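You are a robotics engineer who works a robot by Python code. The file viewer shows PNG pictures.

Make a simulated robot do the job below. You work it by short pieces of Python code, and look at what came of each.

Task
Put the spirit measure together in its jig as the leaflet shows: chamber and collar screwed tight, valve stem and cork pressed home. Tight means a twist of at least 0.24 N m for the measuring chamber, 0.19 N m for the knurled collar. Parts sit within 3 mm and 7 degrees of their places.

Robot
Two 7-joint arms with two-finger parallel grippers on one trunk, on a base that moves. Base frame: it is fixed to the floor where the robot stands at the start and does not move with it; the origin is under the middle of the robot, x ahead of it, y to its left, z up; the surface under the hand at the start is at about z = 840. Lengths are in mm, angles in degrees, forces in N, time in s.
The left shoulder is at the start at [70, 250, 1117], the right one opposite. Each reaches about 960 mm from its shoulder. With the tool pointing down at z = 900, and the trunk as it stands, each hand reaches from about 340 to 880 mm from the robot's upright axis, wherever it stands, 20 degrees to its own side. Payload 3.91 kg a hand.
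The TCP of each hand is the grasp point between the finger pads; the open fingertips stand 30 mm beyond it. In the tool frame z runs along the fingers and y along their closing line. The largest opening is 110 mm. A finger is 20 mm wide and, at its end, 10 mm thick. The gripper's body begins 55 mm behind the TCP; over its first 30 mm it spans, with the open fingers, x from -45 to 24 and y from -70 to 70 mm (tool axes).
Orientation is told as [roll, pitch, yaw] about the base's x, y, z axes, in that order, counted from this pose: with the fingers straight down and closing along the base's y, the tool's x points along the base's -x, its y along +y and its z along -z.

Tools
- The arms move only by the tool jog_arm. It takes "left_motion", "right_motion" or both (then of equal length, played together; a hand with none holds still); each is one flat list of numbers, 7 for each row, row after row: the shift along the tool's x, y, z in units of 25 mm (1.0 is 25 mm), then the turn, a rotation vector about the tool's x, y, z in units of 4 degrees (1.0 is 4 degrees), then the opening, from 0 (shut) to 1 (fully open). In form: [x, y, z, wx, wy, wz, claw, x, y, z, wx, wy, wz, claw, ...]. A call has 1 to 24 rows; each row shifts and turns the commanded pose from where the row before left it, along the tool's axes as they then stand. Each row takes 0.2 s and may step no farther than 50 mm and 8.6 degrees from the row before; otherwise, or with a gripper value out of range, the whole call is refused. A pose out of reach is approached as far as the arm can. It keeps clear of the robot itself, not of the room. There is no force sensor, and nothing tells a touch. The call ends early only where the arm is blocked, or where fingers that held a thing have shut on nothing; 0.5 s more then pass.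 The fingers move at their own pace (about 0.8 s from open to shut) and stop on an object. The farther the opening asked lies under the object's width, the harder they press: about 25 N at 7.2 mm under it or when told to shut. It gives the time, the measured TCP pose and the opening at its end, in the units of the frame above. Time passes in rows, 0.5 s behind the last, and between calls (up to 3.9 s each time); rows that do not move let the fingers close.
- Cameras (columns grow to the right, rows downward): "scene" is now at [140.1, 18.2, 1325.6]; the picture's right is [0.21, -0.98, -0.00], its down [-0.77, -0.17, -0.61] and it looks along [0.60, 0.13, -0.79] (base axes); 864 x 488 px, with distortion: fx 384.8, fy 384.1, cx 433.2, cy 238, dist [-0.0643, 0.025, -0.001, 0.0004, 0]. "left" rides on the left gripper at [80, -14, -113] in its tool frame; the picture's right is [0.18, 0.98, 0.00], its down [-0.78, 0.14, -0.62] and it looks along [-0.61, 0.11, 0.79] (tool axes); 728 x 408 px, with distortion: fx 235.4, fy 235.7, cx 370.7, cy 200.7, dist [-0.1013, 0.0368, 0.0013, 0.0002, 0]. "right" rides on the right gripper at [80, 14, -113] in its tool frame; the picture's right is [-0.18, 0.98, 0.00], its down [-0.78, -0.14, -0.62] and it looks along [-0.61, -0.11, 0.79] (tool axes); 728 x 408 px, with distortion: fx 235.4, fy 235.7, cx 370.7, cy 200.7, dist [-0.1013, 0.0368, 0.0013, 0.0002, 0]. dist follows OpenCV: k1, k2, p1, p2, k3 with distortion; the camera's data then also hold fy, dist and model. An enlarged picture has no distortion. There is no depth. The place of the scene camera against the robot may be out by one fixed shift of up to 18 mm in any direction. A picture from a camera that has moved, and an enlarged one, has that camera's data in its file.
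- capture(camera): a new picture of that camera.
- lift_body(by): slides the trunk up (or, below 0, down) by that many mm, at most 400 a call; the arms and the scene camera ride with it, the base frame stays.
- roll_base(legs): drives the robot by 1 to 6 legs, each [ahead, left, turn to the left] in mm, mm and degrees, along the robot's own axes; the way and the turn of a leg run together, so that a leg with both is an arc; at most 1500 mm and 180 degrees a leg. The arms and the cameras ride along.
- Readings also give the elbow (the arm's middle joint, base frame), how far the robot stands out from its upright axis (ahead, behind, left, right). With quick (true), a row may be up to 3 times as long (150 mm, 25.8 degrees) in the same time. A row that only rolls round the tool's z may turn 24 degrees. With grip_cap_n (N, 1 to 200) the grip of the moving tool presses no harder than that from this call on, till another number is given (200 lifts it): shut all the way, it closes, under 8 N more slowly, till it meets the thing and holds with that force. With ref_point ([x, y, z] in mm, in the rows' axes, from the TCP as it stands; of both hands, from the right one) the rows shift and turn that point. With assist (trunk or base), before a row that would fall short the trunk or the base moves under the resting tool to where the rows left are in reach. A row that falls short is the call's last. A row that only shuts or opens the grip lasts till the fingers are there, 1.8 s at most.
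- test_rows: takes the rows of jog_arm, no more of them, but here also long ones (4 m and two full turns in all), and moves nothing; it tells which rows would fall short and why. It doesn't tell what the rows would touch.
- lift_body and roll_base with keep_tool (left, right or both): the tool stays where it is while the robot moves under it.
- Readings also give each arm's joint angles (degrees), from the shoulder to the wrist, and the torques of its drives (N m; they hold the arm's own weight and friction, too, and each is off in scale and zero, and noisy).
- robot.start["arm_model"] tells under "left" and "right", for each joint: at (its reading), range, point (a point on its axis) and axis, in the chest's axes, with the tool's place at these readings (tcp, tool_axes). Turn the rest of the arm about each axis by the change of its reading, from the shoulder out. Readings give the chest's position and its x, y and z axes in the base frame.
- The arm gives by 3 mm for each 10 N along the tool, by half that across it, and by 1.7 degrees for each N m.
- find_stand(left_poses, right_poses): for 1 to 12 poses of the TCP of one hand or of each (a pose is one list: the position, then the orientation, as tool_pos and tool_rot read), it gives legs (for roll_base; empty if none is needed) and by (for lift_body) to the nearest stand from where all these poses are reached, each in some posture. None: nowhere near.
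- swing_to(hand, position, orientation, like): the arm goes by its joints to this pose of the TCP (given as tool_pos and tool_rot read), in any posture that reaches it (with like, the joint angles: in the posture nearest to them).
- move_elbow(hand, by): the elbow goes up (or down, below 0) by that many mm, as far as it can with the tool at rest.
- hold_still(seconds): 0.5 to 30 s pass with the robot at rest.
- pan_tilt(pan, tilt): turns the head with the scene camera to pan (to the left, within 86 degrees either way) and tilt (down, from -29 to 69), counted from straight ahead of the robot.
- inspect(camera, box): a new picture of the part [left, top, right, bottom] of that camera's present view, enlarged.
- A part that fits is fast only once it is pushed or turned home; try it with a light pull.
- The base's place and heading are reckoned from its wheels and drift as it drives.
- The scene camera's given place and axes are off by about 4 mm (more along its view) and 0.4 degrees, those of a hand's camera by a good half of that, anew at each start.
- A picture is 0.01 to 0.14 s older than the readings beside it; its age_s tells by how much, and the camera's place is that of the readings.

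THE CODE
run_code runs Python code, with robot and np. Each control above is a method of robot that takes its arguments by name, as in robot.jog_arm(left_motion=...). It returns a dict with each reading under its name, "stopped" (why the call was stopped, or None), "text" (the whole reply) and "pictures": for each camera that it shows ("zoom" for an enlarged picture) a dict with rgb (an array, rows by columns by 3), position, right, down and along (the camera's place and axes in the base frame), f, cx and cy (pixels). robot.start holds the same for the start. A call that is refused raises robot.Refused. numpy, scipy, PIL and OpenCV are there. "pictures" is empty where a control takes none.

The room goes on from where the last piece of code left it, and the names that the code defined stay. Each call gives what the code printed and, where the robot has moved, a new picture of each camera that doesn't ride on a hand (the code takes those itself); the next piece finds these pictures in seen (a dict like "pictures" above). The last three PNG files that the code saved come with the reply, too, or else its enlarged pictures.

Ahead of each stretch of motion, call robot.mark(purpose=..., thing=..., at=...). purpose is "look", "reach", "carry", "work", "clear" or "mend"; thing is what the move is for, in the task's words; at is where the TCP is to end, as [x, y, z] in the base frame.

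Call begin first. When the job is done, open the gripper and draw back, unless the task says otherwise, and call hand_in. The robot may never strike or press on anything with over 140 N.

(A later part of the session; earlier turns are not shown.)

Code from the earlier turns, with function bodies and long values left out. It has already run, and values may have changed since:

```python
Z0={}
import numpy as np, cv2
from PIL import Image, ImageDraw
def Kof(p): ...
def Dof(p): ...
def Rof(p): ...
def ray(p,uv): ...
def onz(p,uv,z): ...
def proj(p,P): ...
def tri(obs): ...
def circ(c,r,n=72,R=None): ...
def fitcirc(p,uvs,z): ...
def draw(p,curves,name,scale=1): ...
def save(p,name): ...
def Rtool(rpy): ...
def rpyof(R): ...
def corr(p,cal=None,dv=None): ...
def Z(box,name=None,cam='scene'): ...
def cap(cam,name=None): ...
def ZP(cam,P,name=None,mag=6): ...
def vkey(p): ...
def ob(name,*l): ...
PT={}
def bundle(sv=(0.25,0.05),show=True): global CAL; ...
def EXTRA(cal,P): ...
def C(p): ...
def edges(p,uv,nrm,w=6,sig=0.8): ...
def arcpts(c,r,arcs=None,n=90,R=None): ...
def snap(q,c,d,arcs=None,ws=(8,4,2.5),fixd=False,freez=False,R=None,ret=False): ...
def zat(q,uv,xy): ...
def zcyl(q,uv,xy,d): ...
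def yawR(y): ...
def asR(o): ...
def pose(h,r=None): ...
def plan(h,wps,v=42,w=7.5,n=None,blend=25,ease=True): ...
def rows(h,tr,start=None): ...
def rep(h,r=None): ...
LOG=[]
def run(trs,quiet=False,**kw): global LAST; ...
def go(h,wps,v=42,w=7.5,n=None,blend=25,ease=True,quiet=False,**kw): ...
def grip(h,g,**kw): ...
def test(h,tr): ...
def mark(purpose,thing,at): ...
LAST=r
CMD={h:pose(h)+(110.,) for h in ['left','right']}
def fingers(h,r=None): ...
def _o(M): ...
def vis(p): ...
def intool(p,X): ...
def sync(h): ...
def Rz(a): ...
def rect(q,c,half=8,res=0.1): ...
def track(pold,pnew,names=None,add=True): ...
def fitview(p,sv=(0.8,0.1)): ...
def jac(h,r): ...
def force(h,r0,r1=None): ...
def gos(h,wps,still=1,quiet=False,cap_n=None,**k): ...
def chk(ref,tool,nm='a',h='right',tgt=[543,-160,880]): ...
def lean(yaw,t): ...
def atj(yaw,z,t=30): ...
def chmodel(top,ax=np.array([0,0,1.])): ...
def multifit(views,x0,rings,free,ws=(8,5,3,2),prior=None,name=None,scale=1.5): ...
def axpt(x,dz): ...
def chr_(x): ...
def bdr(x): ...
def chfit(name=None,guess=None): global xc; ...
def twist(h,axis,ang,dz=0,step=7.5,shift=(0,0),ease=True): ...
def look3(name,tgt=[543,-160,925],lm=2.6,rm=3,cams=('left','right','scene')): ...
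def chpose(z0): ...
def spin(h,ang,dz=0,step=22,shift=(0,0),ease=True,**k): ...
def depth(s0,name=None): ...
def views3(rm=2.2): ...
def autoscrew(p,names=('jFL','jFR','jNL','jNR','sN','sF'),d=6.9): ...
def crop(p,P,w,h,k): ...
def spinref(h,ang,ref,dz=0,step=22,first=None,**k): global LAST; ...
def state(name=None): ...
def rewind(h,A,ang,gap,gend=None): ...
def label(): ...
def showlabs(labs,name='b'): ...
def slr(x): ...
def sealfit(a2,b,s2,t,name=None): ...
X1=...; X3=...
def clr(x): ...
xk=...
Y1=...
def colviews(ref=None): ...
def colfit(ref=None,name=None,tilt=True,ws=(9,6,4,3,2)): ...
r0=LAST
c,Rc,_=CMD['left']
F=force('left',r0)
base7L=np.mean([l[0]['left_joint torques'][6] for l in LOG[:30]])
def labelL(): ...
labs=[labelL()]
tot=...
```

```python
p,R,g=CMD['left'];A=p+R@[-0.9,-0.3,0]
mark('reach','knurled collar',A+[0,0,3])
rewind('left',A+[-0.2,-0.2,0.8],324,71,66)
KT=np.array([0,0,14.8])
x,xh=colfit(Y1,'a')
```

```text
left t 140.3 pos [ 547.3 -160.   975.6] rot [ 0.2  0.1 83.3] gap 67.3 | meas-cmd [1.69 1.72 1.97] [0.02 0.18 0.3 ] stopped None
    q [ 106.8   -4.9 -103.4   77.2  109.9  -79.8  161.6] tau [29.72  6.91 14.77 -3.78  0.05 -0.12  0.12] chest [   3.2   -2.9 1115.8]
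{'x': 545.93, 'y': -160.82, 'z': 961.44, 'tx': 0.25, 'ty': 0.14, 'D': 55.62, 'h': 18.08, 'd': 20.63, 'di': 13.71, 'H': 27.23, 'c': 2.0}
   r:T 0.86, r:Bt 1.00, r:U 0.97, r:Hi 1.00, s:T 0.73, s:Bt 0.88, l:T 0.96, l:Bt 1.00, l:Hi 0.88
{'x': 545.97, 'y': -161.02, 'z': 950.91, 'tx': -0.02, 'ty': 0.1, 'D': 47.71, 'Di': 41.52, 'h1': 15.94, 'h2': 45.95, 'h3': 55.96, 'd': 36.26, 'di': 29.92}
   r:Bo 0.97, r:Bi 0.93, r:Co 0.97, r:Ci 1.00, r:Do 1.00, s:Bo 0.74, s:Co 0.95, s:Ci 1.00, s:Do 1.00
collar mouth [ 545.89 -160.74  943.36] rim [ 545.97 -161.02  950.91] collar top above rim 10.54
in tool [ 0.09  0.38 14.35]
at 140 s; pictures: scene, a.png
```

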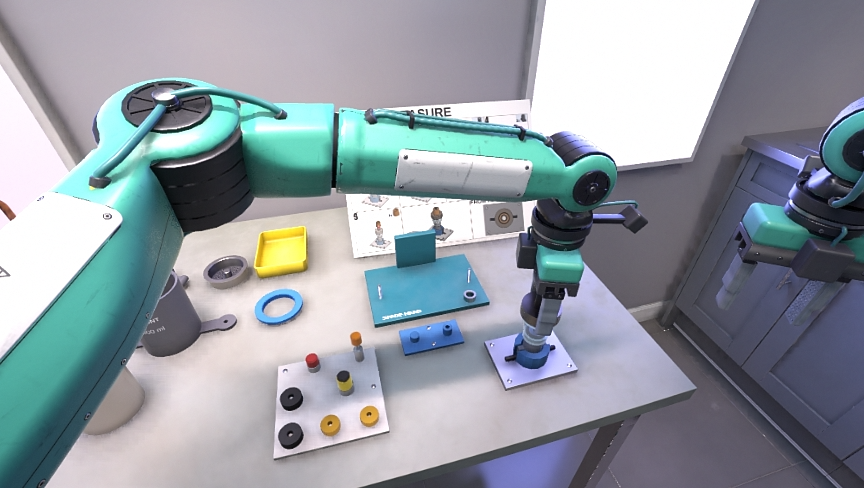

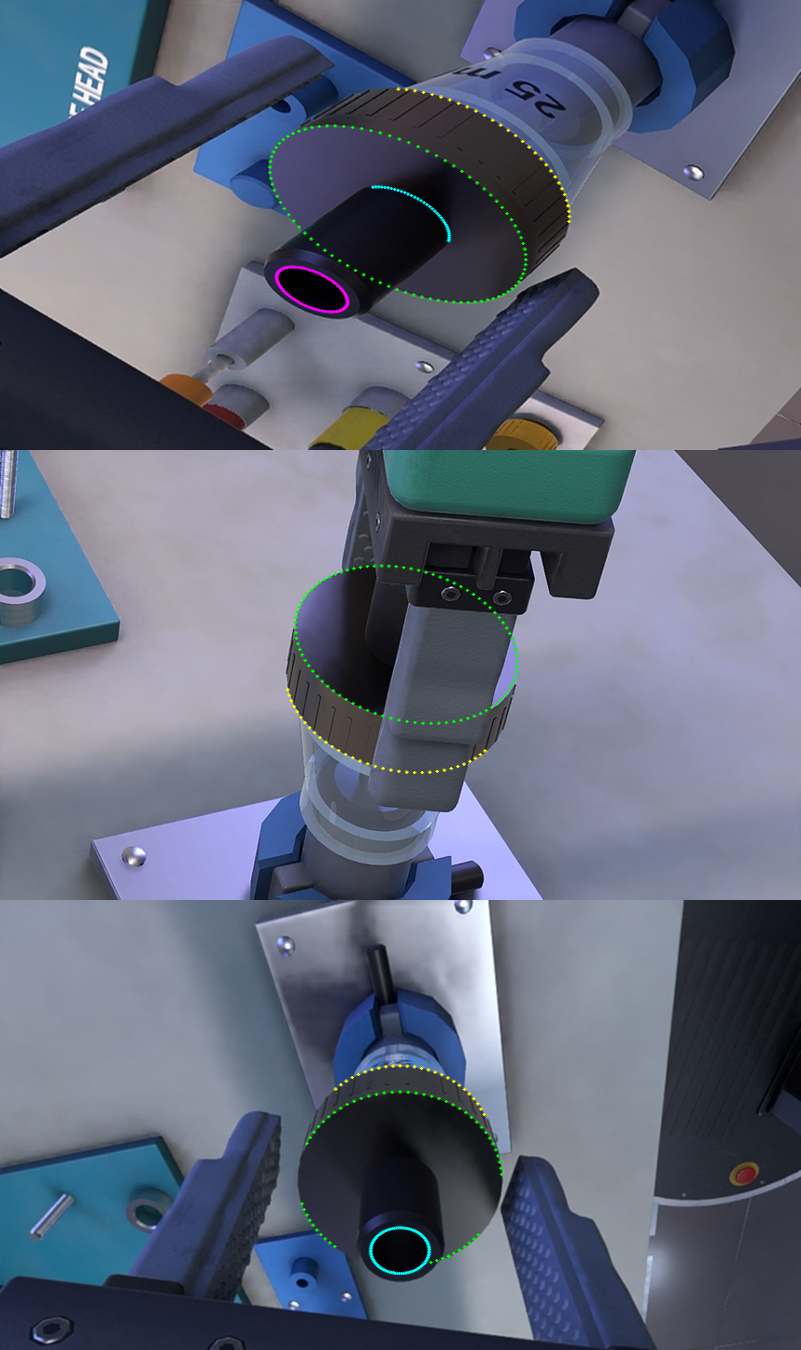

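```python
mark('work','knurled collar',[546,-161,974])
c,Rc,_=CMD['left']
run({'left':[(c+Rc@[0,0.6,0],Rc,61),(c+Rc@[0,0.6,0],Rc,0)]},grip_cap_n=10);r0=LAST
labs=[labelL()]
for i,ang in enumerate((138,92,46,50)):
    spinref('left',ang,[0,0,0],dz=-2.1*ang/360-(0.8 if i==0 else 0),step=23);tot+=ang;labs.append(labelL());print('   ',tot,force('left',r0))
    if LAST['left_joint torques'][6]<-0.06 or LAST['stopped']: break
x,xh=colfit(None,'a');showlabs(labs)
```

```text
left t 141.6 pos [ 544.9 -159.2  975.8] rot [ 0.  -0.1 83. ] gap 55.7 | meas-cmd [-0.11  2.45  2.17] [ 0.19 -0.04 -0.  ] stopped None
    q [ 106.8   -4.9 -103.4   77.6  109.6  -79.6  161.6] tau [29.73  5.48 14.61 -3.86  0.05 -0.15  0.07] chest [   3.2   -2.9 1115.8]
left t 143.2 pos [ 546.1 -159.3  973.3] rot [ -0.2  -0.1 -55. ] gap 55.7 | meas-cmd [1.09 2.35 1.28] [-0.1   0.08 -0.  ] stopped None
    q [ 99.7  -3.6 -94.6  77.8 100.5 -86.7  25.7] tau [30.05  4.11 15.43 -2.77 -0.11 -0.35  0.07] chest [   4.1   -3.4 1117. ]
    451 [-0.52  0.41  1.45]
left t 144.3 pos [ 546.8 -160.8  974.2] rot [  -0.1   -0.1 -147.1] gap 55.7 | meas-cmd [1.79 0.85 2.72] [ 0.12  0.11 -0.1 ] stopped None
    q [ 96.5  -3.6 -90.7  77.5  96.5 -90.2 -65.9] tau [30.19  3.21 15.25 -2.3  -0.13 -0.22  0.16] chest [   4.1   -3.4 1116.9]
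    543 [-0.57 -0.39  1.01]
left t 145.2 pos [ 546.9 -161.1  973.3] rot [  0.    0.  166.9] gap 55.7 | meas-cmd [1.89 0.55 2.08] [ 0.1  -0.03 -0.1 ] stopped None
    q [  95.4   -3.7  -89.5   77.6   95.1  -91.2 -111.7] tau [29.91  3.04 16.03 -1.64  0.   -0.07  0.1 ] chest [   4.2   -3.3 1117.4]
    589 [-1.28 -1.25  1.98]
left t 146.2 pos [ 547.3 -160.8  973.1] rot [  0.1   0.1 117.1] gap 55.7 | meas-cmd [2.29 0.85 2.18] [-0.04  0.01  0.1 ] stopped None
    q [  94.3   -3.7  -88.2   77.6   93.8  -92.2 -161.5] tau [30.49  2.52 15.48 -2.07 -0.12  0.05  0.13] chest [   4.4   -2.9 1117. ]
    639 [-0.48 -1.81  1.32]
{'x': 546.35, 'y': -161.57, 'z': 959.67, 'tx': 0.33, 'ty': 0.05, 'D': 55.62, 'h': 18.08, 'd': 20.63, 'di': 13.71, 'H': 27.23, 'c': 2.0}
   r:T 0.81, r:Bt 1.00, r:U 1.00, r:Hi 1.00, s:T 0.77, s:Bt 0.94
{'x': 546.14, 'y': -161.59, 'z': 950.94, 'tx': 0.0, 'ty': 0.09, 'D': 47.71, 'Di': 41.52, 'h1': 15.94, 'h2': 45.95, 'h3': 55.96, 'd': 36.26, 'di': 29.92}
   r:Bo 0.90, r:Bi 0.80, r:Co 0.97, r:Ci 1.00, r:Do 1.00, s:Bo 0.80, s:Co 0.95, s:Ci 1.00, s:Do 1.00
collar mouth [ 546.33 -161.46  941.59] rim [ 546.14 -161.59  950.94] collar top above rim 8.74
at 146 s; pictures: scene, a.png, b.png
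```

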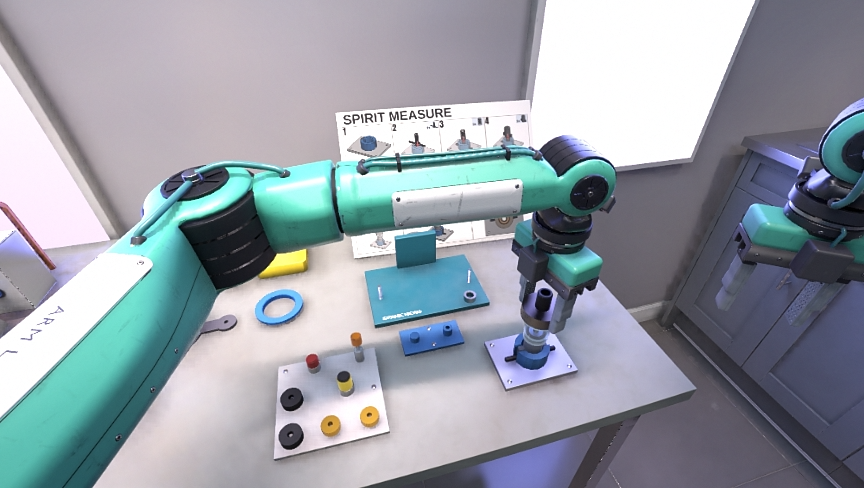

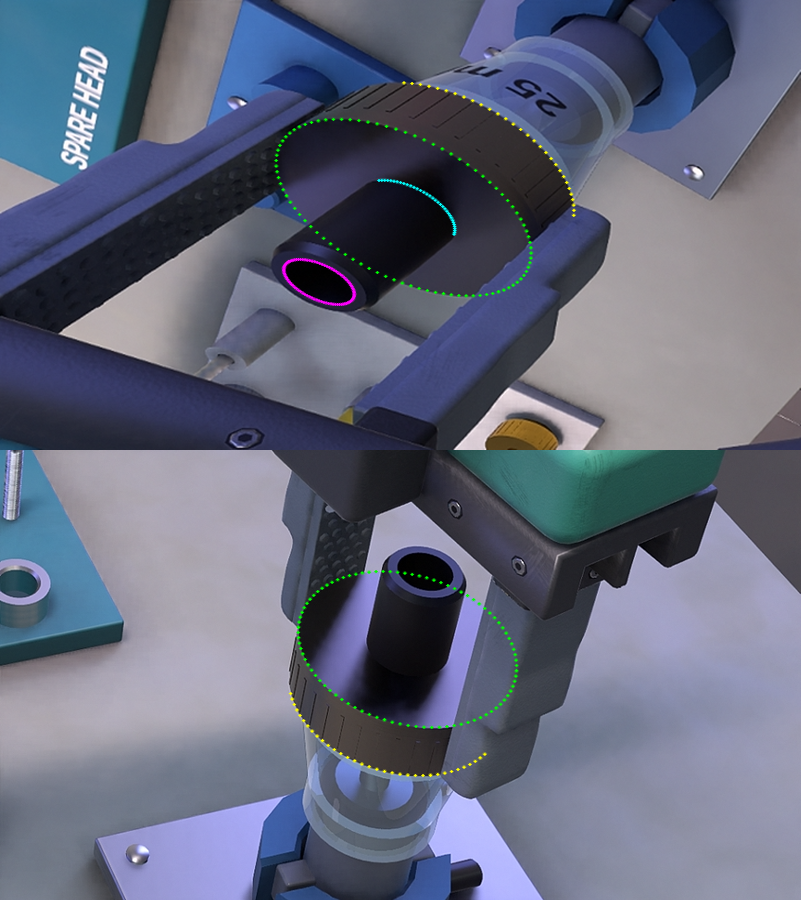

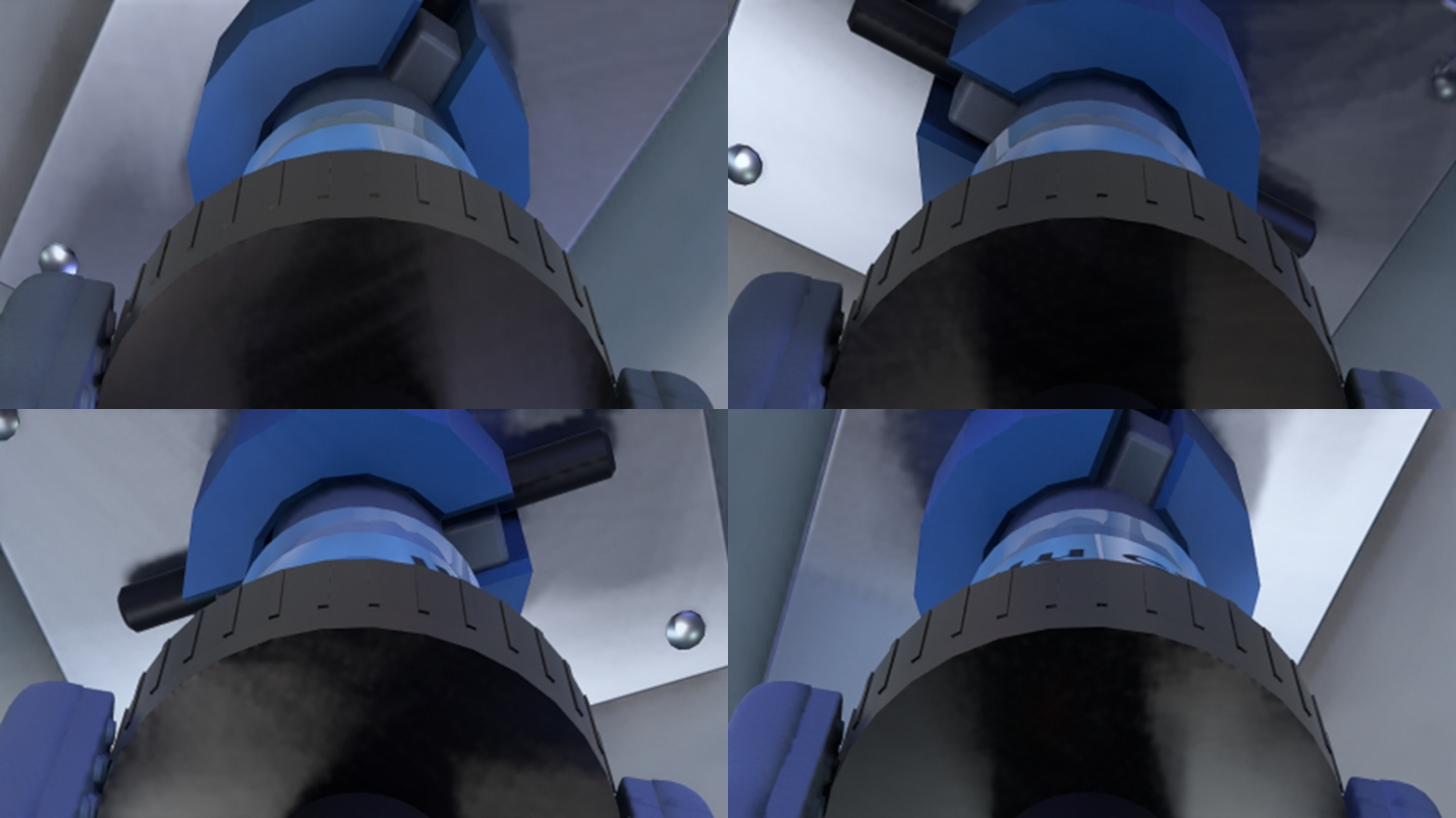

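```python
p,R,g=CMD['left']
mark('reach','knurled collar',[546,-161,973.5])
rewind('left',p+[-0.2,0,0.2],234,71,66)
x,xh=colfit(None)
mark('work','knurled collar',[546,-161,973])
grip('left',0,grip_cap_n=10);r0=LAST
labs=[labelL()]
for i,ang in enumerate((60,20,20,20,20,20)):
    spinref('left',ang,[0,0,0],dz=-2.1*ang/360-(1.0 if i==0 else 0),step=20 if i==0 else 10);tot+=ang;labs.append(labelL());print('   ',tot,force('left',r0))
    if LAST['left_joint torques'][6]<-0.04 or LAST['stopped']: break
x,xh=colfit(None,'a');showlabs(labs)
```

```text
left t 149.5 pos [ 546.7 -160.7  972.8] rot [-0.1  0.  -9. ] gap 66.6 | meas-cmd [1.89 0.95 1.68] [-0.   -0.02  0.  ] stopped None
    q [100.7  -3.8 -96.3  77.8 101.7 -85.2  71.7] tau [30.44  4.86 15.13 -2.96  0.03 -0.26  0.07] chest [   4.2   -2.4 1117.9]
{'x': 546.12, 'y': -161.48, 'z': 959.61, 'tx': 0.01, 'ty': -0.24, 'D': 55.62, 'h': 18.08, 'd': 20.63, 'di': 13.71, 'H': 27.23, 'c': 2.0}
   r:T 0.81, r:Bt 0.90, r:U 0.54, r:Hi 0.56, s:T 0.88, s:Bt 1.00
{'x': 546.12, 'y': -161.28, 'z': 950.91, 'tx': -0.19, 'ty': 0.14, 'D': 47.71, 'Di': 41.52, 'h1': 15.94, 'h2': 45.95, 'h3': 55.96, 'd': 36.26, 'di': 29.92}
   r:Bo 0.83, r:Bi 0.67, r:Co 1.00, r:Ci 1.00, r:Do 1.00, s:Bo 0.77, s:Co 0.97, s:Ci 1.00, s:Do 1.00
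collar mouth [ 546.2  -161.47  941.53] rim [ 546.12 -161.28  950.91] collar top above rim 8.7
left t 150.4 pos [ 546.6 -160.9  973.3] rot [ 0.   0.1 -9. ] gap 55.5 | meas-cmd [1.79 0.75 2.18] [ 0.11  0.07 -0.  ] stopped None
    q [101.6  -4.  -97.   77.7 102.8 -84.8  71.4] tau [29.89  4.79 14.66 -3.01 -0.03 -0.3   0.12] chest [   4.4   -1.6 1115.7]
left t 151.4 pos [ 545.4 -159.9  972.5] rot [  0.1   0.2 -69. ] gap 55.5 | meas-cmd [0.59 1.75 2.73] [ 0.32 -0.05 -0.  ] stopped None
    q [ 98.9  -3.8 -93.9  77.6  99.4 -87.6  11.9] tau [28.94  2.51 13.93 -2.5   0.   -0.16 -0.03] chest [   4.    -1.9 1117.3]
    699 [-0.48 -1.22 -2.61]
left t 152.2 pos [ 546.4 -159.1  970.3] rot [ -0.1  -0.3 -88.6] gap 55.4 | meas-cmd [1.59 2.55 0.64] [-0.21  0.06  0.4 ] stopped None
    q [ 98.4  -3.6 -93.5  77.7  99.  -87.6  -7.7] tau [27.82  3.47 13.03 -2.04 -0.11 -0.26 -0.29] chest [   3.8   -2.  1117.4]
    719 [-0.12 -0.5  -4.74]
{'x': 546.0, 'y': -160.23, 'z': 958.4, 'tx': 0.6, 'ty': 0.29, 'D': 55.62, 'h': 18.08, 'd': 20.63, 'di': 13.71, 'H': 27.23, 'c': 2.0}
   r:T 0.86, r:Bt 1.00, r:U 0.97, r:Hi 1.00, s:T 0.53, s:Bt 0.47
{'x': 546.13, 'y': -161.48, 'z': 950.83, 'tx': 0.02, 'ty': 0.21, 'D': 47.71, 'Di': 41.52, 'h1': 15.94, 'h2': 45.95, 'h3': 55.96, 'd': 36.26, 'di': 29.92}
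   r:Bo 0.87, r:Bi 0.60, r:Co 0.97, r:Ci 1.00, r:Do 1.00, s:Bo 0.57, s:Co 0.95, s:Ci 1.00, s:Do 1.00
collar mouth [ 545.91 -160.04  940.32] rim [ 546.13 -161.48  950.83] collar top above rim 7.57
at 152 s; pictures: scene, a.png, b.png
```

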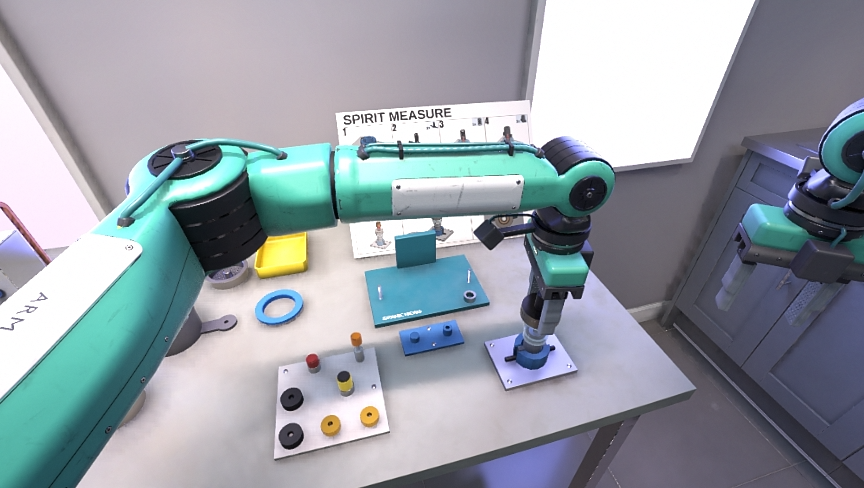

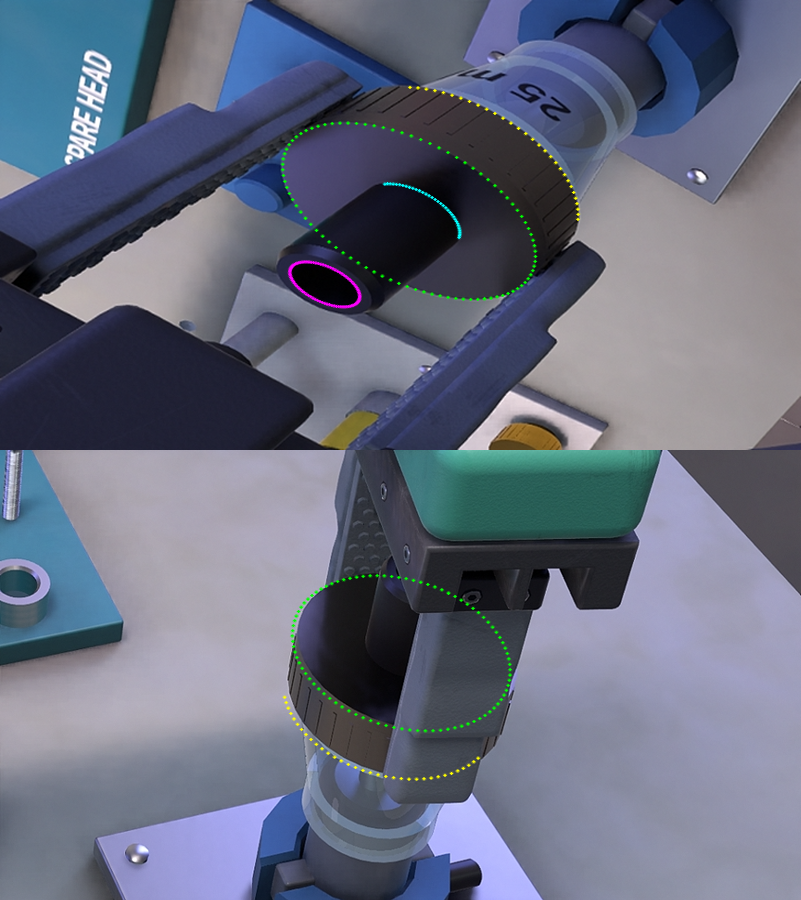

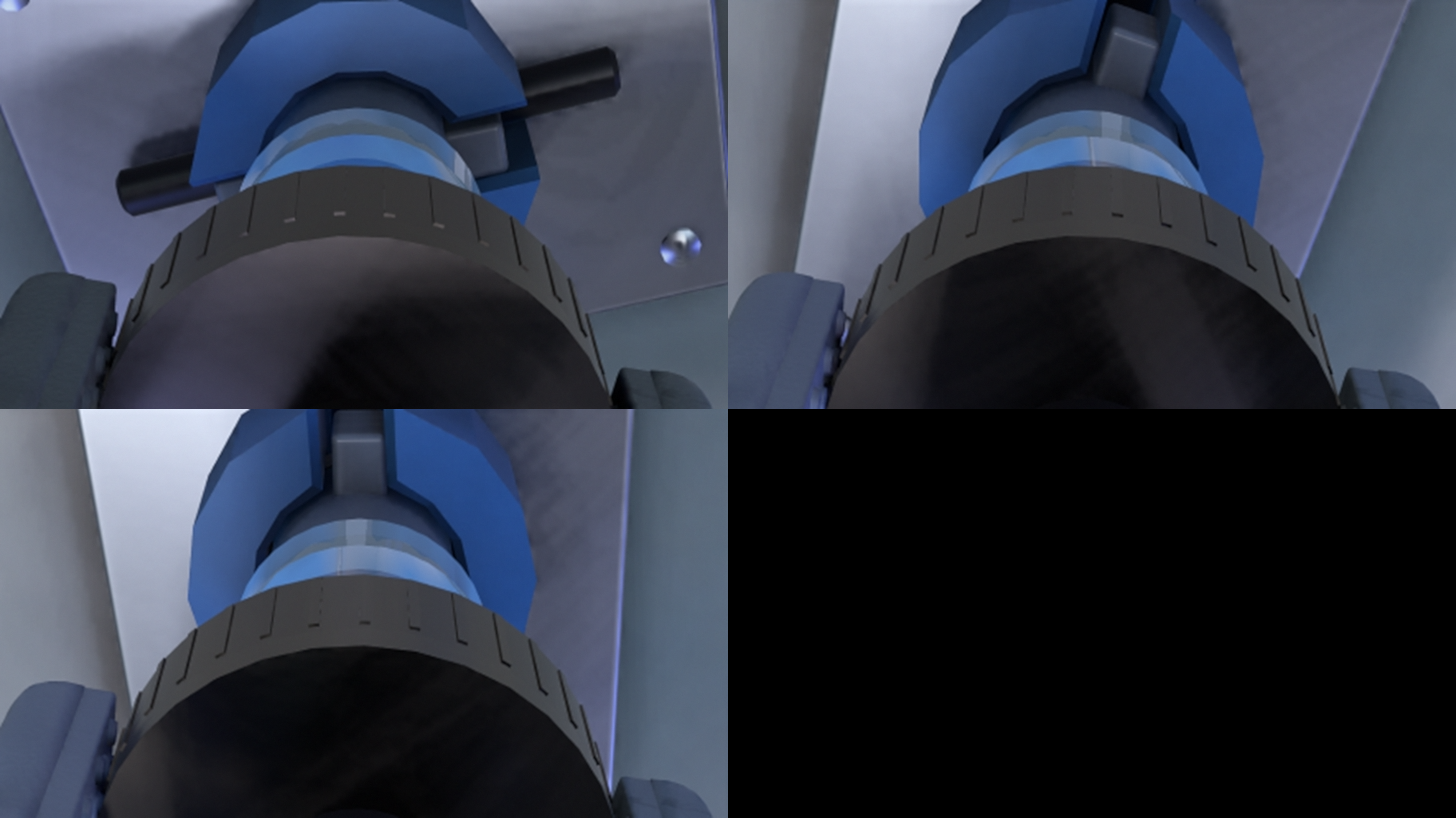

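```python
def ckr(x): return dict(T=(0,x['D']),I=(0,x['d']),B=(-x['h'],x['Db']))
q=C(Z0['cork']);print(fitcirc(q,[(348,130),(365,103),(405,92),(430,105),(415,135),(370,150)],868))
c=fitcirc(q,[(348,130),(365,103),(405,92),(430,105),(415,135),(370,150)],868)
xo=multifit([(q,dict(T=None,I=None,B=[(170,320)])),(C(X3),dict(T=[(190,330)],I=[(200,320)],B=[(180,260)]))],dict(x=c[0][0],y=c[0][1],z=868,tx=0,ty=0,D=c[1],d=21,h=27,Db=33),ckr,['x','y','z','D','d','h','Db'],ws=(12,8,5,3,2),name='a')
print('cup',fitcirc(C(X1),[(275,406),(300,399.5),(330,397),(355,400),(374,406)],841.2))
Ro=lean(-66,20);GP=np.array([xo['x'],xo['y'],856]);tcp=GP-Ro[:,2]*22.3;print(tcp)
p,R,g=CMD['left']
CMD['left']=(p,R,71)
tr=plan('left',[([p[0],p[1],1040],lean(-85,3),71),(tcp*[1,1,0]+[-3,8,1045],Ro,56),(tcp+[-2,5,40],Ro,54)],v=47,blend=28)
CMD['left']=(p,R,g)
test('left',tr+[(tcp,Ro,50)]);
```

```text
(array([418.6 , 531.48, 868.  ]), np.float64(30.36), np.float64(0.61))
{'x': 417.24, 'y': 528.88, 'z': 870.55, 'tx': 0.0, 'ty': 0.0, 'D': 29.02, 'd': 21.59, 'h': 27.38, 'Db': 34.6}
   s:T 0.98, s:I 1.00, s:B 0.95, l:T 0.46, l:I 0.37, l:B 0.55
cup (array([451.6 , 450.98, 841.2 ]), np.float64(78.98), np.float64(0.11))
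[414.14 535.85 876.96]
23 rows: every row is in reach
at 152 s; pictures: scene, a.png
```

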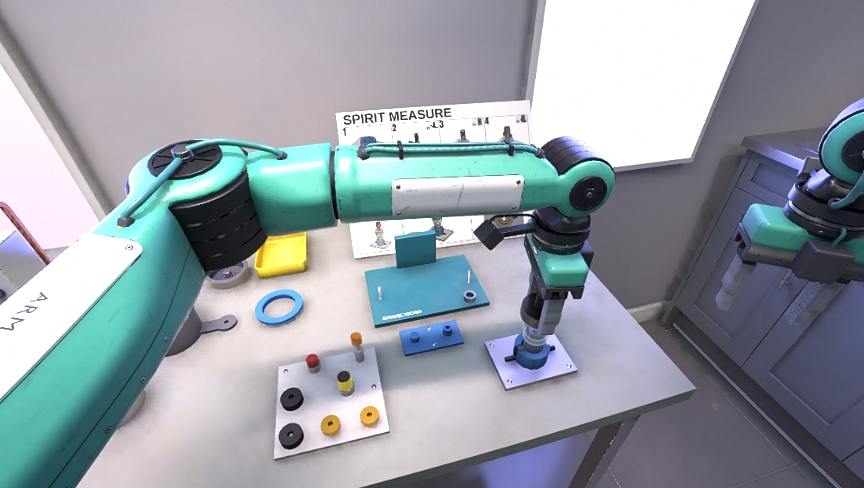

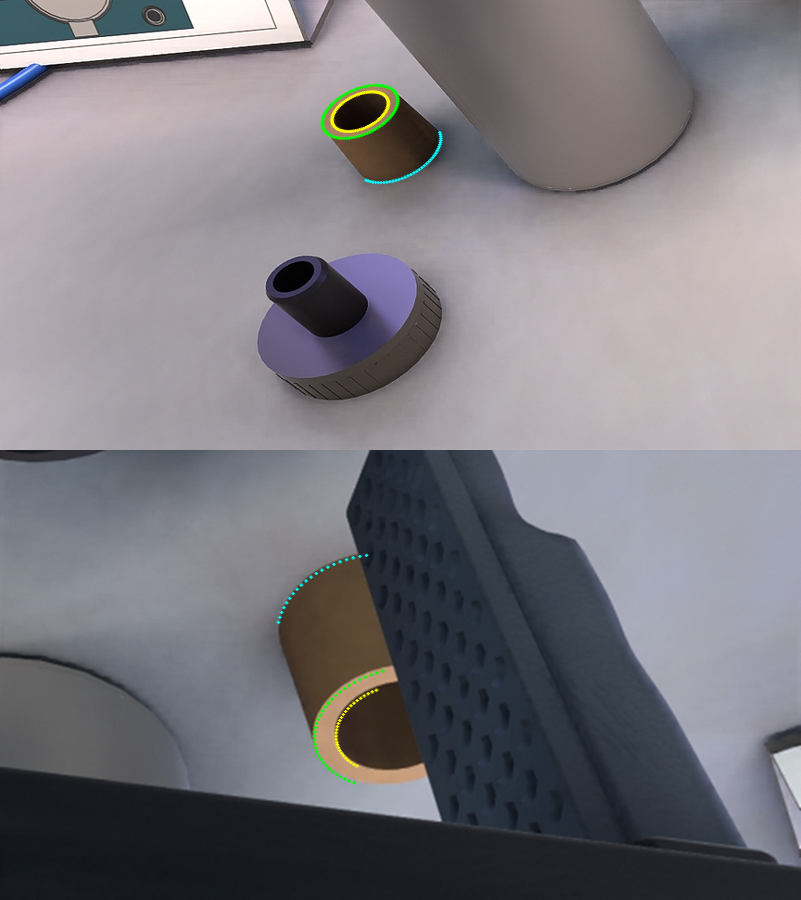

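```python
mark('clear','knurled collar',[546,-161,1030])
grip('left',71)
mark('reach','cork',tcp)
run({'left':tr+[tr[-1]]});print(LAST['left_elbow'])
V0=cap('left');Image.fromarray(cv2.resize(V0['rgb'],None,fx=1.5,fy=1.5,interpolation=cv2.INTER_CUBIC)).save('a.png')
V1=ZP('left',[417,529,858],None,mag=4)
y=-66
xo=multifit([(C(V1),dict(T=None,I=None,B=[(y+110,y+250)])),(C(Z0['cork']),dict(T=None,I=None,B=[(170,320)]))],xo,ckr,['x','y','z','D','d','h','Db'],ws=(16,12,8,5,3,2),name='b')
x=multifit([(C(V1),dict(T=None,I=None,B=[(y+110,y+250)]))],xo,ckr,['x','y','z'],ws=(8,5,3,2));print(intool(V1,axpt(x,0)),vis(V1)[0])
_,b2,s2=colviews();save(s2,'c')
xcol=multifit([(C(b2),dict(T=None,Bt=[(210,330)],U=[(200,340)],Hi=None)),(C(s2),dict(T=None,Bt=[(90,225)],Hi=None,U=[(90,225)]))],dict(xk,x=546,y=-161.4,z=959.2),clr,['x','y','z','tx','ty'],ws=(6,4,3,2))
```

```text
left t 152.7 pos [ 544.4 -159.2  970.4] rot [ -0.3   0.  -89.1] gap 71.5 | meas-cmd [-0.41  2.45  0.74] [ 0.09  0.27 -0.1 ] stopped None
    q [ 98.3  -3.6 -93.5  77.7  98.9 -87.6  -8.2] tau [31.13  3.91 15.46 -2.18 -0.06 -0.25  0.05] chest [   4.3   -2.1 1117.3]
left t 158.3 pos [414.2 541.5 920.9] rot [  0.1 -20.1 -66. ] gap 53.2 | meas-cmd [2.06 0.65 3.94] [-0.05 -0.13  0.03] stopped None
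    q [ 89.9 100.4 -92.4 110.6 106.  -76.3 -58.2] tau [ 7.39  1.36 15.29 -1.3   0.16  0.05  0.17] chest [   2.5    0.7 1117.3]
[16.0, 650.1, 1116.7]
{'x': 417.8, 'y': 530.23, 'z': 869.4, 'tx': 0.0, 'ty': 0.0, 'D': 21.51, 'd': 21.51, 'h': 27.9, 'Db': 33.53}
   l:T 1.00, l:I 1.00, l:B 1.00, s:T 1.00, s:I 1.00, s:B 1.00
{'x': 417.81, 'y': 530.13, 'z': 869.27, 'tx': 0.0, 'ty': 0.0, 'D': 21.51, 'd': 21.51, 'h': 27.9, 'Db': 33.53}
   l:T 1.00, l:I 1.00, l:B 1.00
[ 6.44 -1.05 52.26] [413.72 541.45 920.54]
{'x': 546.11, 'y': -161.53, 'z': 958.98, 'tx': 0.26, 'ty': -0.22, 'D': 55.62, 'h': 18.08, 'd': 20.63, 'di': 13.71, 'H': 27.23, 'c': 2.0}
   r:T 0.89, r:Bt 0.97, r:U 0.97, r:Hi 1.00, s:T 0.88, s:Bt 1.00, s:Hi 1.00, s:U 1.00
at 158 s; pictures: scene, a.png, b.png, c.png
```

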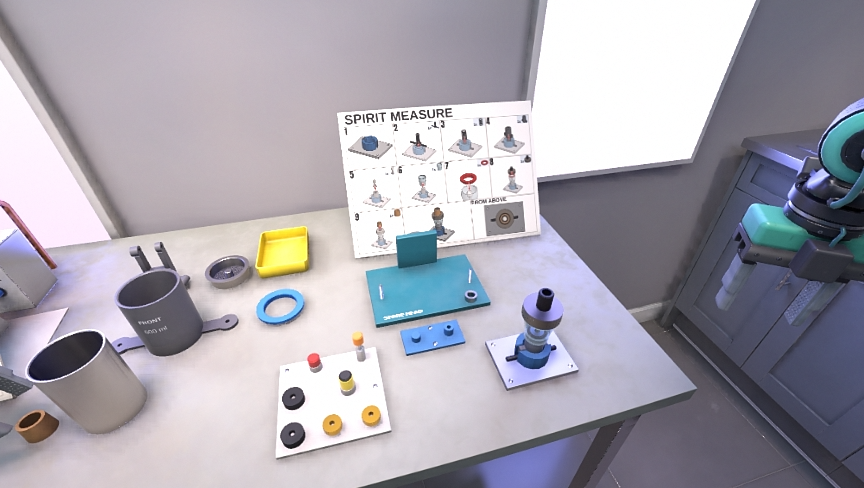

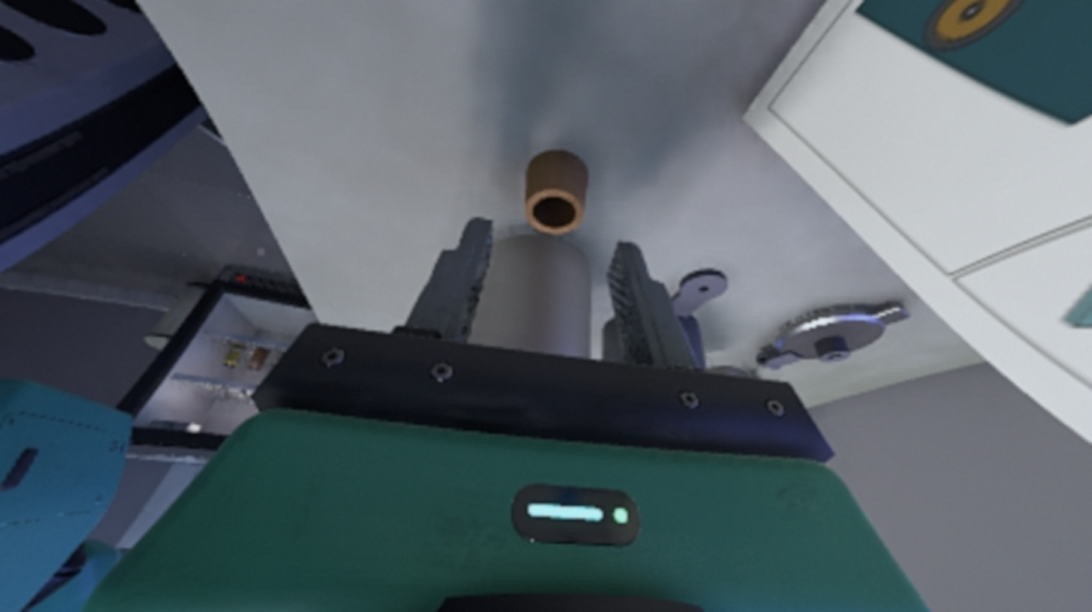

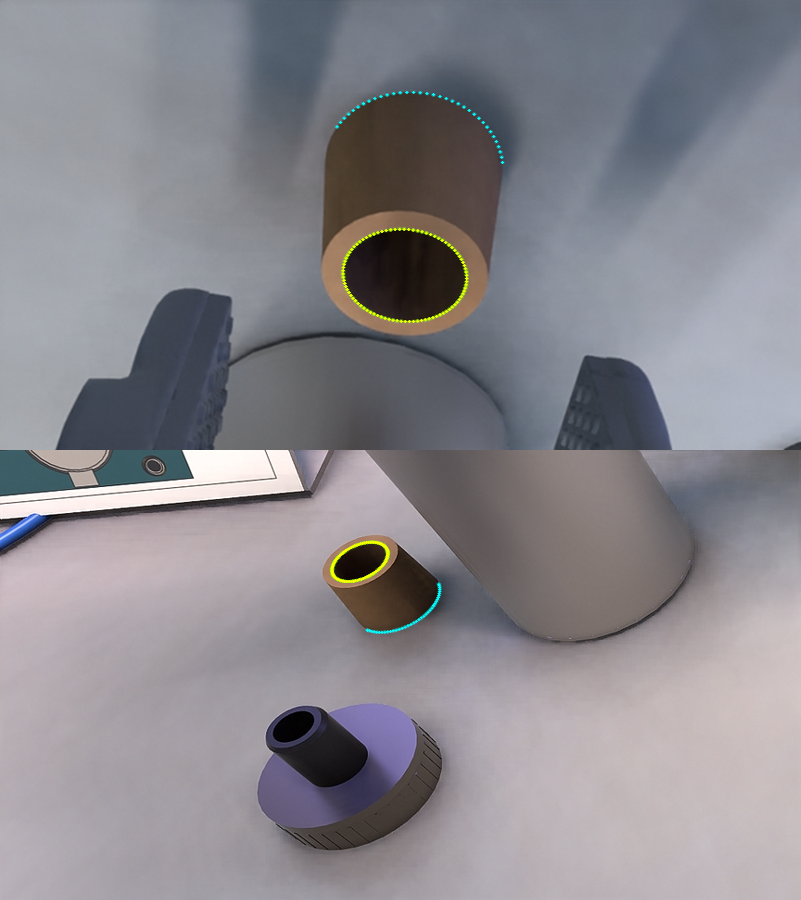

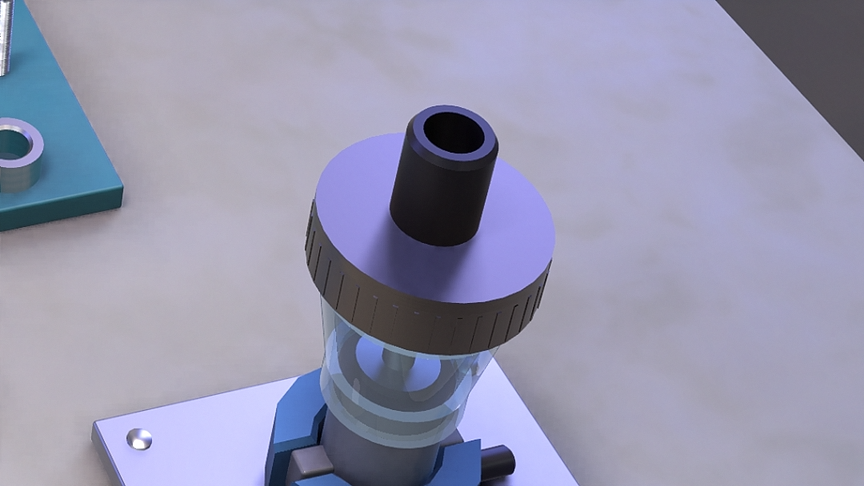

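```python
xo=multifit([(C(V1),dict(T=None,I=None,B=[(y+110,y+250)]))],dict(x,D=29),ckr,['D'],ws=(4,3,2))
P,R=vis(V1);tgt=np.array([xo['x'],xo['y'],856])-R@[0,-0.4,22.3];e=tgt-P;print(e)
c=CMD['left'][0]
gos('left',[(c+[e[0],e[1]*.7,-20],None,50),([c[0]+e[0],c[1]+e[1],875],None,46)],v=13,still=1,blend=8)
V2=ZP('left',[417,529,858],None,mag=3.5)
x=multifit([(C(V2),dict(T=None,I=None,B=[(y+110,y+250)]))],xo,ckr,['x','y','z'],ws=(9,6,3,2),name='a');print(intool(V2,axpt(x,0)),intool(V2,axpt(x,-13.3)),vis(V2)[0])
```

```text
{'x': 417.81, 'y': 530.13, 'z': 869.27, 'tx': 0.0, 'ty': 0.0, 'D': 28.93, 'd': 21.51, 'h': 27.9, 'Db': 33.53}
   l:T 1.00, l:I 1.00, l:B 1.00
[  1.25  -4.15 -43.61]
left t 159.8 pos [416.1 536.8 877.8] rot [ -0.2 -20.1 -65.9] gap 46.4 | meas-cmd [2.71 0.1  2.8 ] [-0.17  0.13  0.03] stopped None
    q [ 89.1  99.3 -98.2 110.2 104.4 -70.4 -59.1] tau [ 8.21  2.27 15.02 -1.1   0.09  0.09  0.16] chest [   2.5    1.7 1115.6]
{'x': 416.95, 'y': 530.15, 'z': 869.47, 'tx': 0.0, 'ty': 0.0, 'D': 28.93, 'd': 21.51, 'h': 27.9, 'Db': 33.53}
   l:T 0.98, l:I 1.00, l:B 1.00
[-3.31 -1.22 10.  ] [ 1.28 -1.22 22.48] [415.41 536.64 877.72]
at 160 s; pictures: scene, a.png
```

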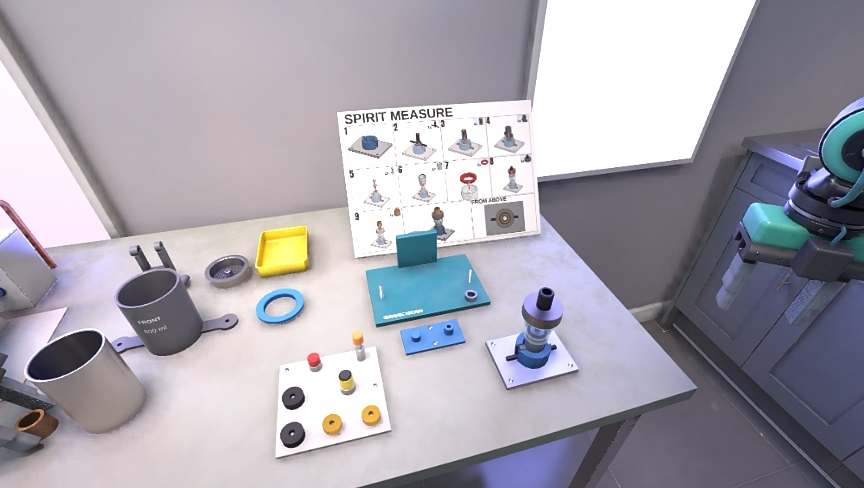

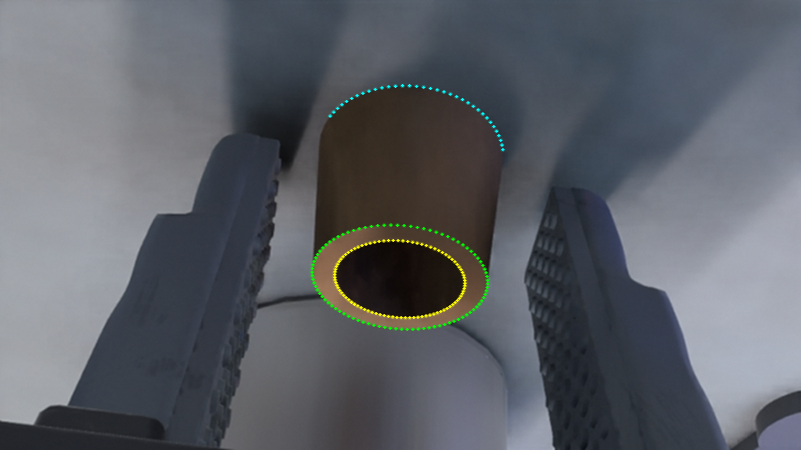

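```python
c,Rc,_=CMD['left'];c2=c+Rc@[1.3,-0.8,-0.3]
run({'left':[(c2,Rc,40),(c2,Rc,0)]},grip_cap_n=24)
V3=ZP('left',[417,529,858],None,mag=3.5)
x=multifit([(C(V3),dict(T=None,I=None,B=[(y+120,y+240)]))],x,ckr,['x','y','z','tx','ty'],ws=(9,6,3,2),name='c',prior=dict(tx=2,ty=2));print(intool(V3,axpt(x,0)))
OT=intool(V3,axpt(x,0))
if 28<LAST['left_finger_gap']<34 and abs(x['tx'])<4 and abs(x['ty'])<4:
    hov=np.array([546.0,-161.6,986.2+5+27.9])-Rc@OT+[-0.8,-1.5,-2]
    tr=plan('left',[([c2[0]-2,c2[1]+5,1052],None,None),(hov+[0,0,28],None,None),(hov,None,None)],v=47,blend=28)
    t=test('left',tr)
    if 'every row' in t['text']:
        mark('carry','cork',hov-[0,0,30])
        run({'left':tr+[tr[-1]]*min(2,24-len(tr))})
        V4=ZP('left',[546,-161,950],'a',mag=2.2);_,b2,s2=colviews();b3=ZP('right',[546,-161,990],'b',mag=4);s3=ZP('scene',[546,-161,980],'c')
        for n in ['jFL','jFR','jNL','jNR']: print(n,proj(C(V4),PT[n]))
```

```text
left t 160.5 pos [415.  539.  877.8] rot [ -0.3 -20.2 -65.9] gap 29.9 | meas-cmd [2.88 1.41 2.96] [-0.3   0.18 -0.  ] stopped None
    q [ 89.   99.5 -98.2 110.2 104.5 -70.4 -59.4] tau [ 7.52  3.03 14.22 -1.64  0.09 -0.26  0.12] chest [   2.4    1.5 1115.6]
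{'x': 416.39, 'y': 530.48, 'z': 869.19, 'tx': 0.32, 'ty': -0.35, 'D': 28.93, 'd': 21.51, 'h': 27.9, 'Db': 33.53}
   l:T 0.97, l:I 1.00, l:B 1.00
[-4.14 -0.65  9.94]
22 rows: every row is in reach
left t 166.5 pos [ 544.  -153.6 1025.6] rot [  0.2 -19.9 -66.1] gap 29.9 | meas-cmd [1.17 2.58 0.58] [ 0.17 -0.13 -0.03] stopped None
    q [100.5   6.2 -88.9  91.2  93.5 -73.1  20.1] tau [28.95  4.   16.15 -2.7  -0.12  0.12  0.03] chest [   4.8   -2.1 1117.2]
jFL [491.77  -6.42]
jFR [400.65 190.04]
jNL [332.95 -80.98]
jNR [284.09 150.36]
at 166 s; pictures: scene, a.png, b.png, c.png
```

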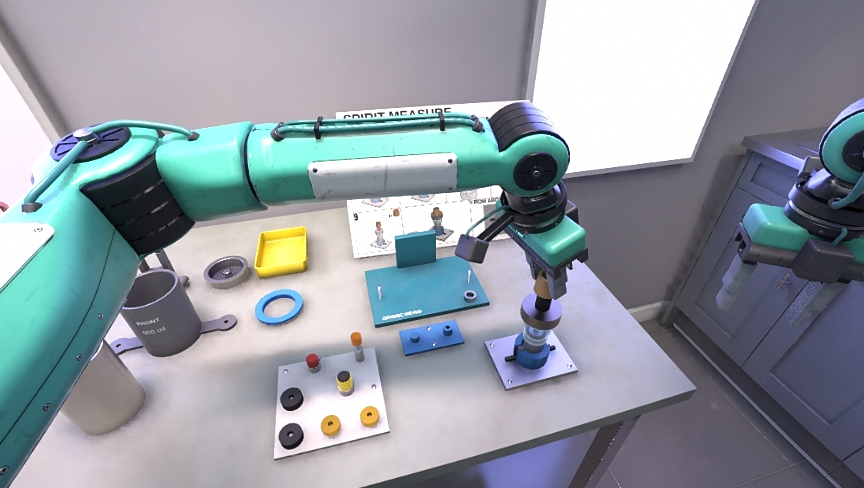

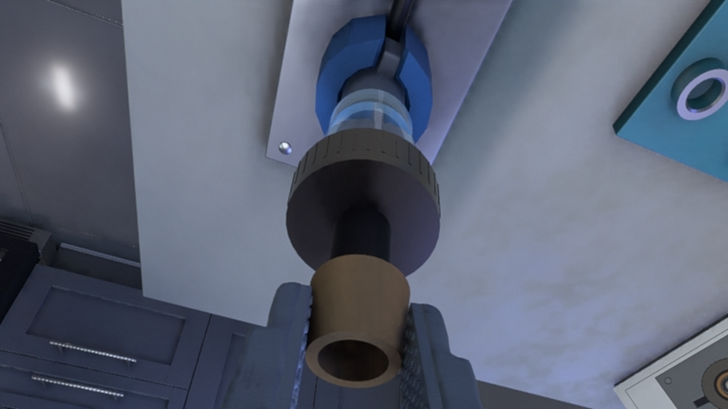

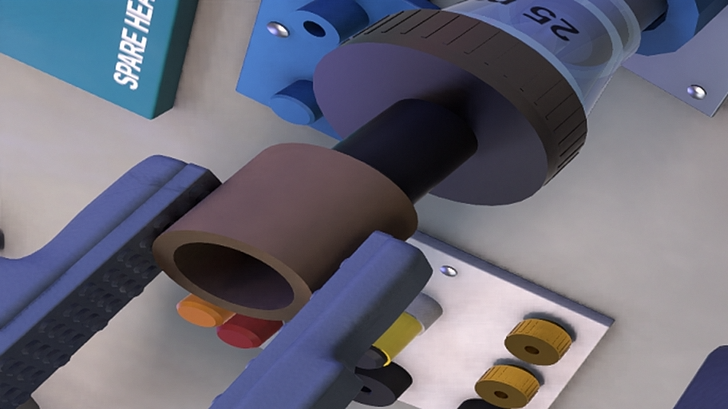

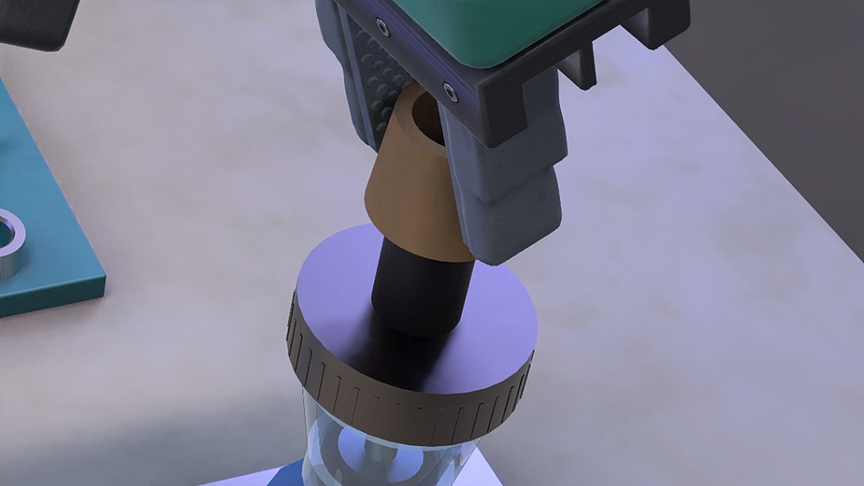

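```python
ob('jNR',V4,(285,148));print(fitview(V4))
def corkfit(name=None,dzs=0):
    a=ZP('left',[546,-161,950],None,mag=2.2);_,b2,s2=colviews();b3=ZP('right',[546,-161,985],None,mag=4);s3=ZP('scene',[546,-161,975])
    if a is not V4 and vkey(a)!=vkey(V4) and track(V4,a): fitview(a)
    a2=ZP('left',[546,-161,978],None,mag=3)
    P,R=vis(a);t=P+R@OT+[0,0,dzs];y=rpyof(R)[2]
    V=[(C(a2),dict(T=None,I=None,B=[(y+120,y+240)])),(C(b3),dict(T=[(200,480)],I=None,B=[(215,350)])),(C(s3),dict(T=[(70,160)],I=[(60,160)],B=[(80,190)]))]
    x=multifit(V,dict(xo,x=t[0],y=t[1],z=t[2]),ckr,['x','y','z','tx','ty'],ws=(8,5,3,2),name=name,prior=dict(tx=2,ty=2))
    k=multifit([(C(a2),dict(T=[(y+60,y+300)],Bt=[(y+130,y+230)])),(C(b3),dict(T=[(120,400)],Bt=[(210,330)])),(C(s3),dict(T=[(50,290)],Bt=[(90,225)]))],xcol,clr,['x','y','z','tx','ty'],ws=(6,4,3,2),prior=dict(tx=.3,ty=.3))
    print('cork mouth',axpt(x,-27.9),'tube top',axpt(k,27.2),'gap to collar',round(axpt(x,-27.9)[2]-k['z'],2),'in tool',intool(a,axpt(x,0)))
    return x,k
x,k=corkfit('a')
```

```text
(array([ 0.06, -0.6 ,  0.37, -0.06, -0.01, -0.  ]), 0.51)
{'x': 547.21, 'y': -162.43, 'z': 1017.49, 'tx': 0.62, 'ty': -0.8, 'D': 28.93, 'd': 21.51, 'h': 27.9, 'Db': 33.53}
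   l:T 0.98, l:I 0.98, l:B 0.30, r:T 0.87, r:I 0.88, r:B 1.00, s:T 0.61, s:I 0.44, s:B 0.11
{'x': 546.03, 'y': -161.37, 'z': 959.18, 'tx': 0.13, 'ty': -0.15, 'D': 55.62, 'h': 18.08, 'd': 20.63, 'di': 13.71, 'H': 27.23, 'c': 2.0}
   l:T 0.73, l:Bt 0.96, r:T 0.84, r:Bt 0.97, s:T 0.78, s:Bt 0.94
cork mouth [ 547.6  -162.13  989.59] tube top [ 545.96 -161.43  986.38] gap to collar 30.41 in tool [-4.95 -0.24 11.25]
at 166 s; pictures: a.png
```

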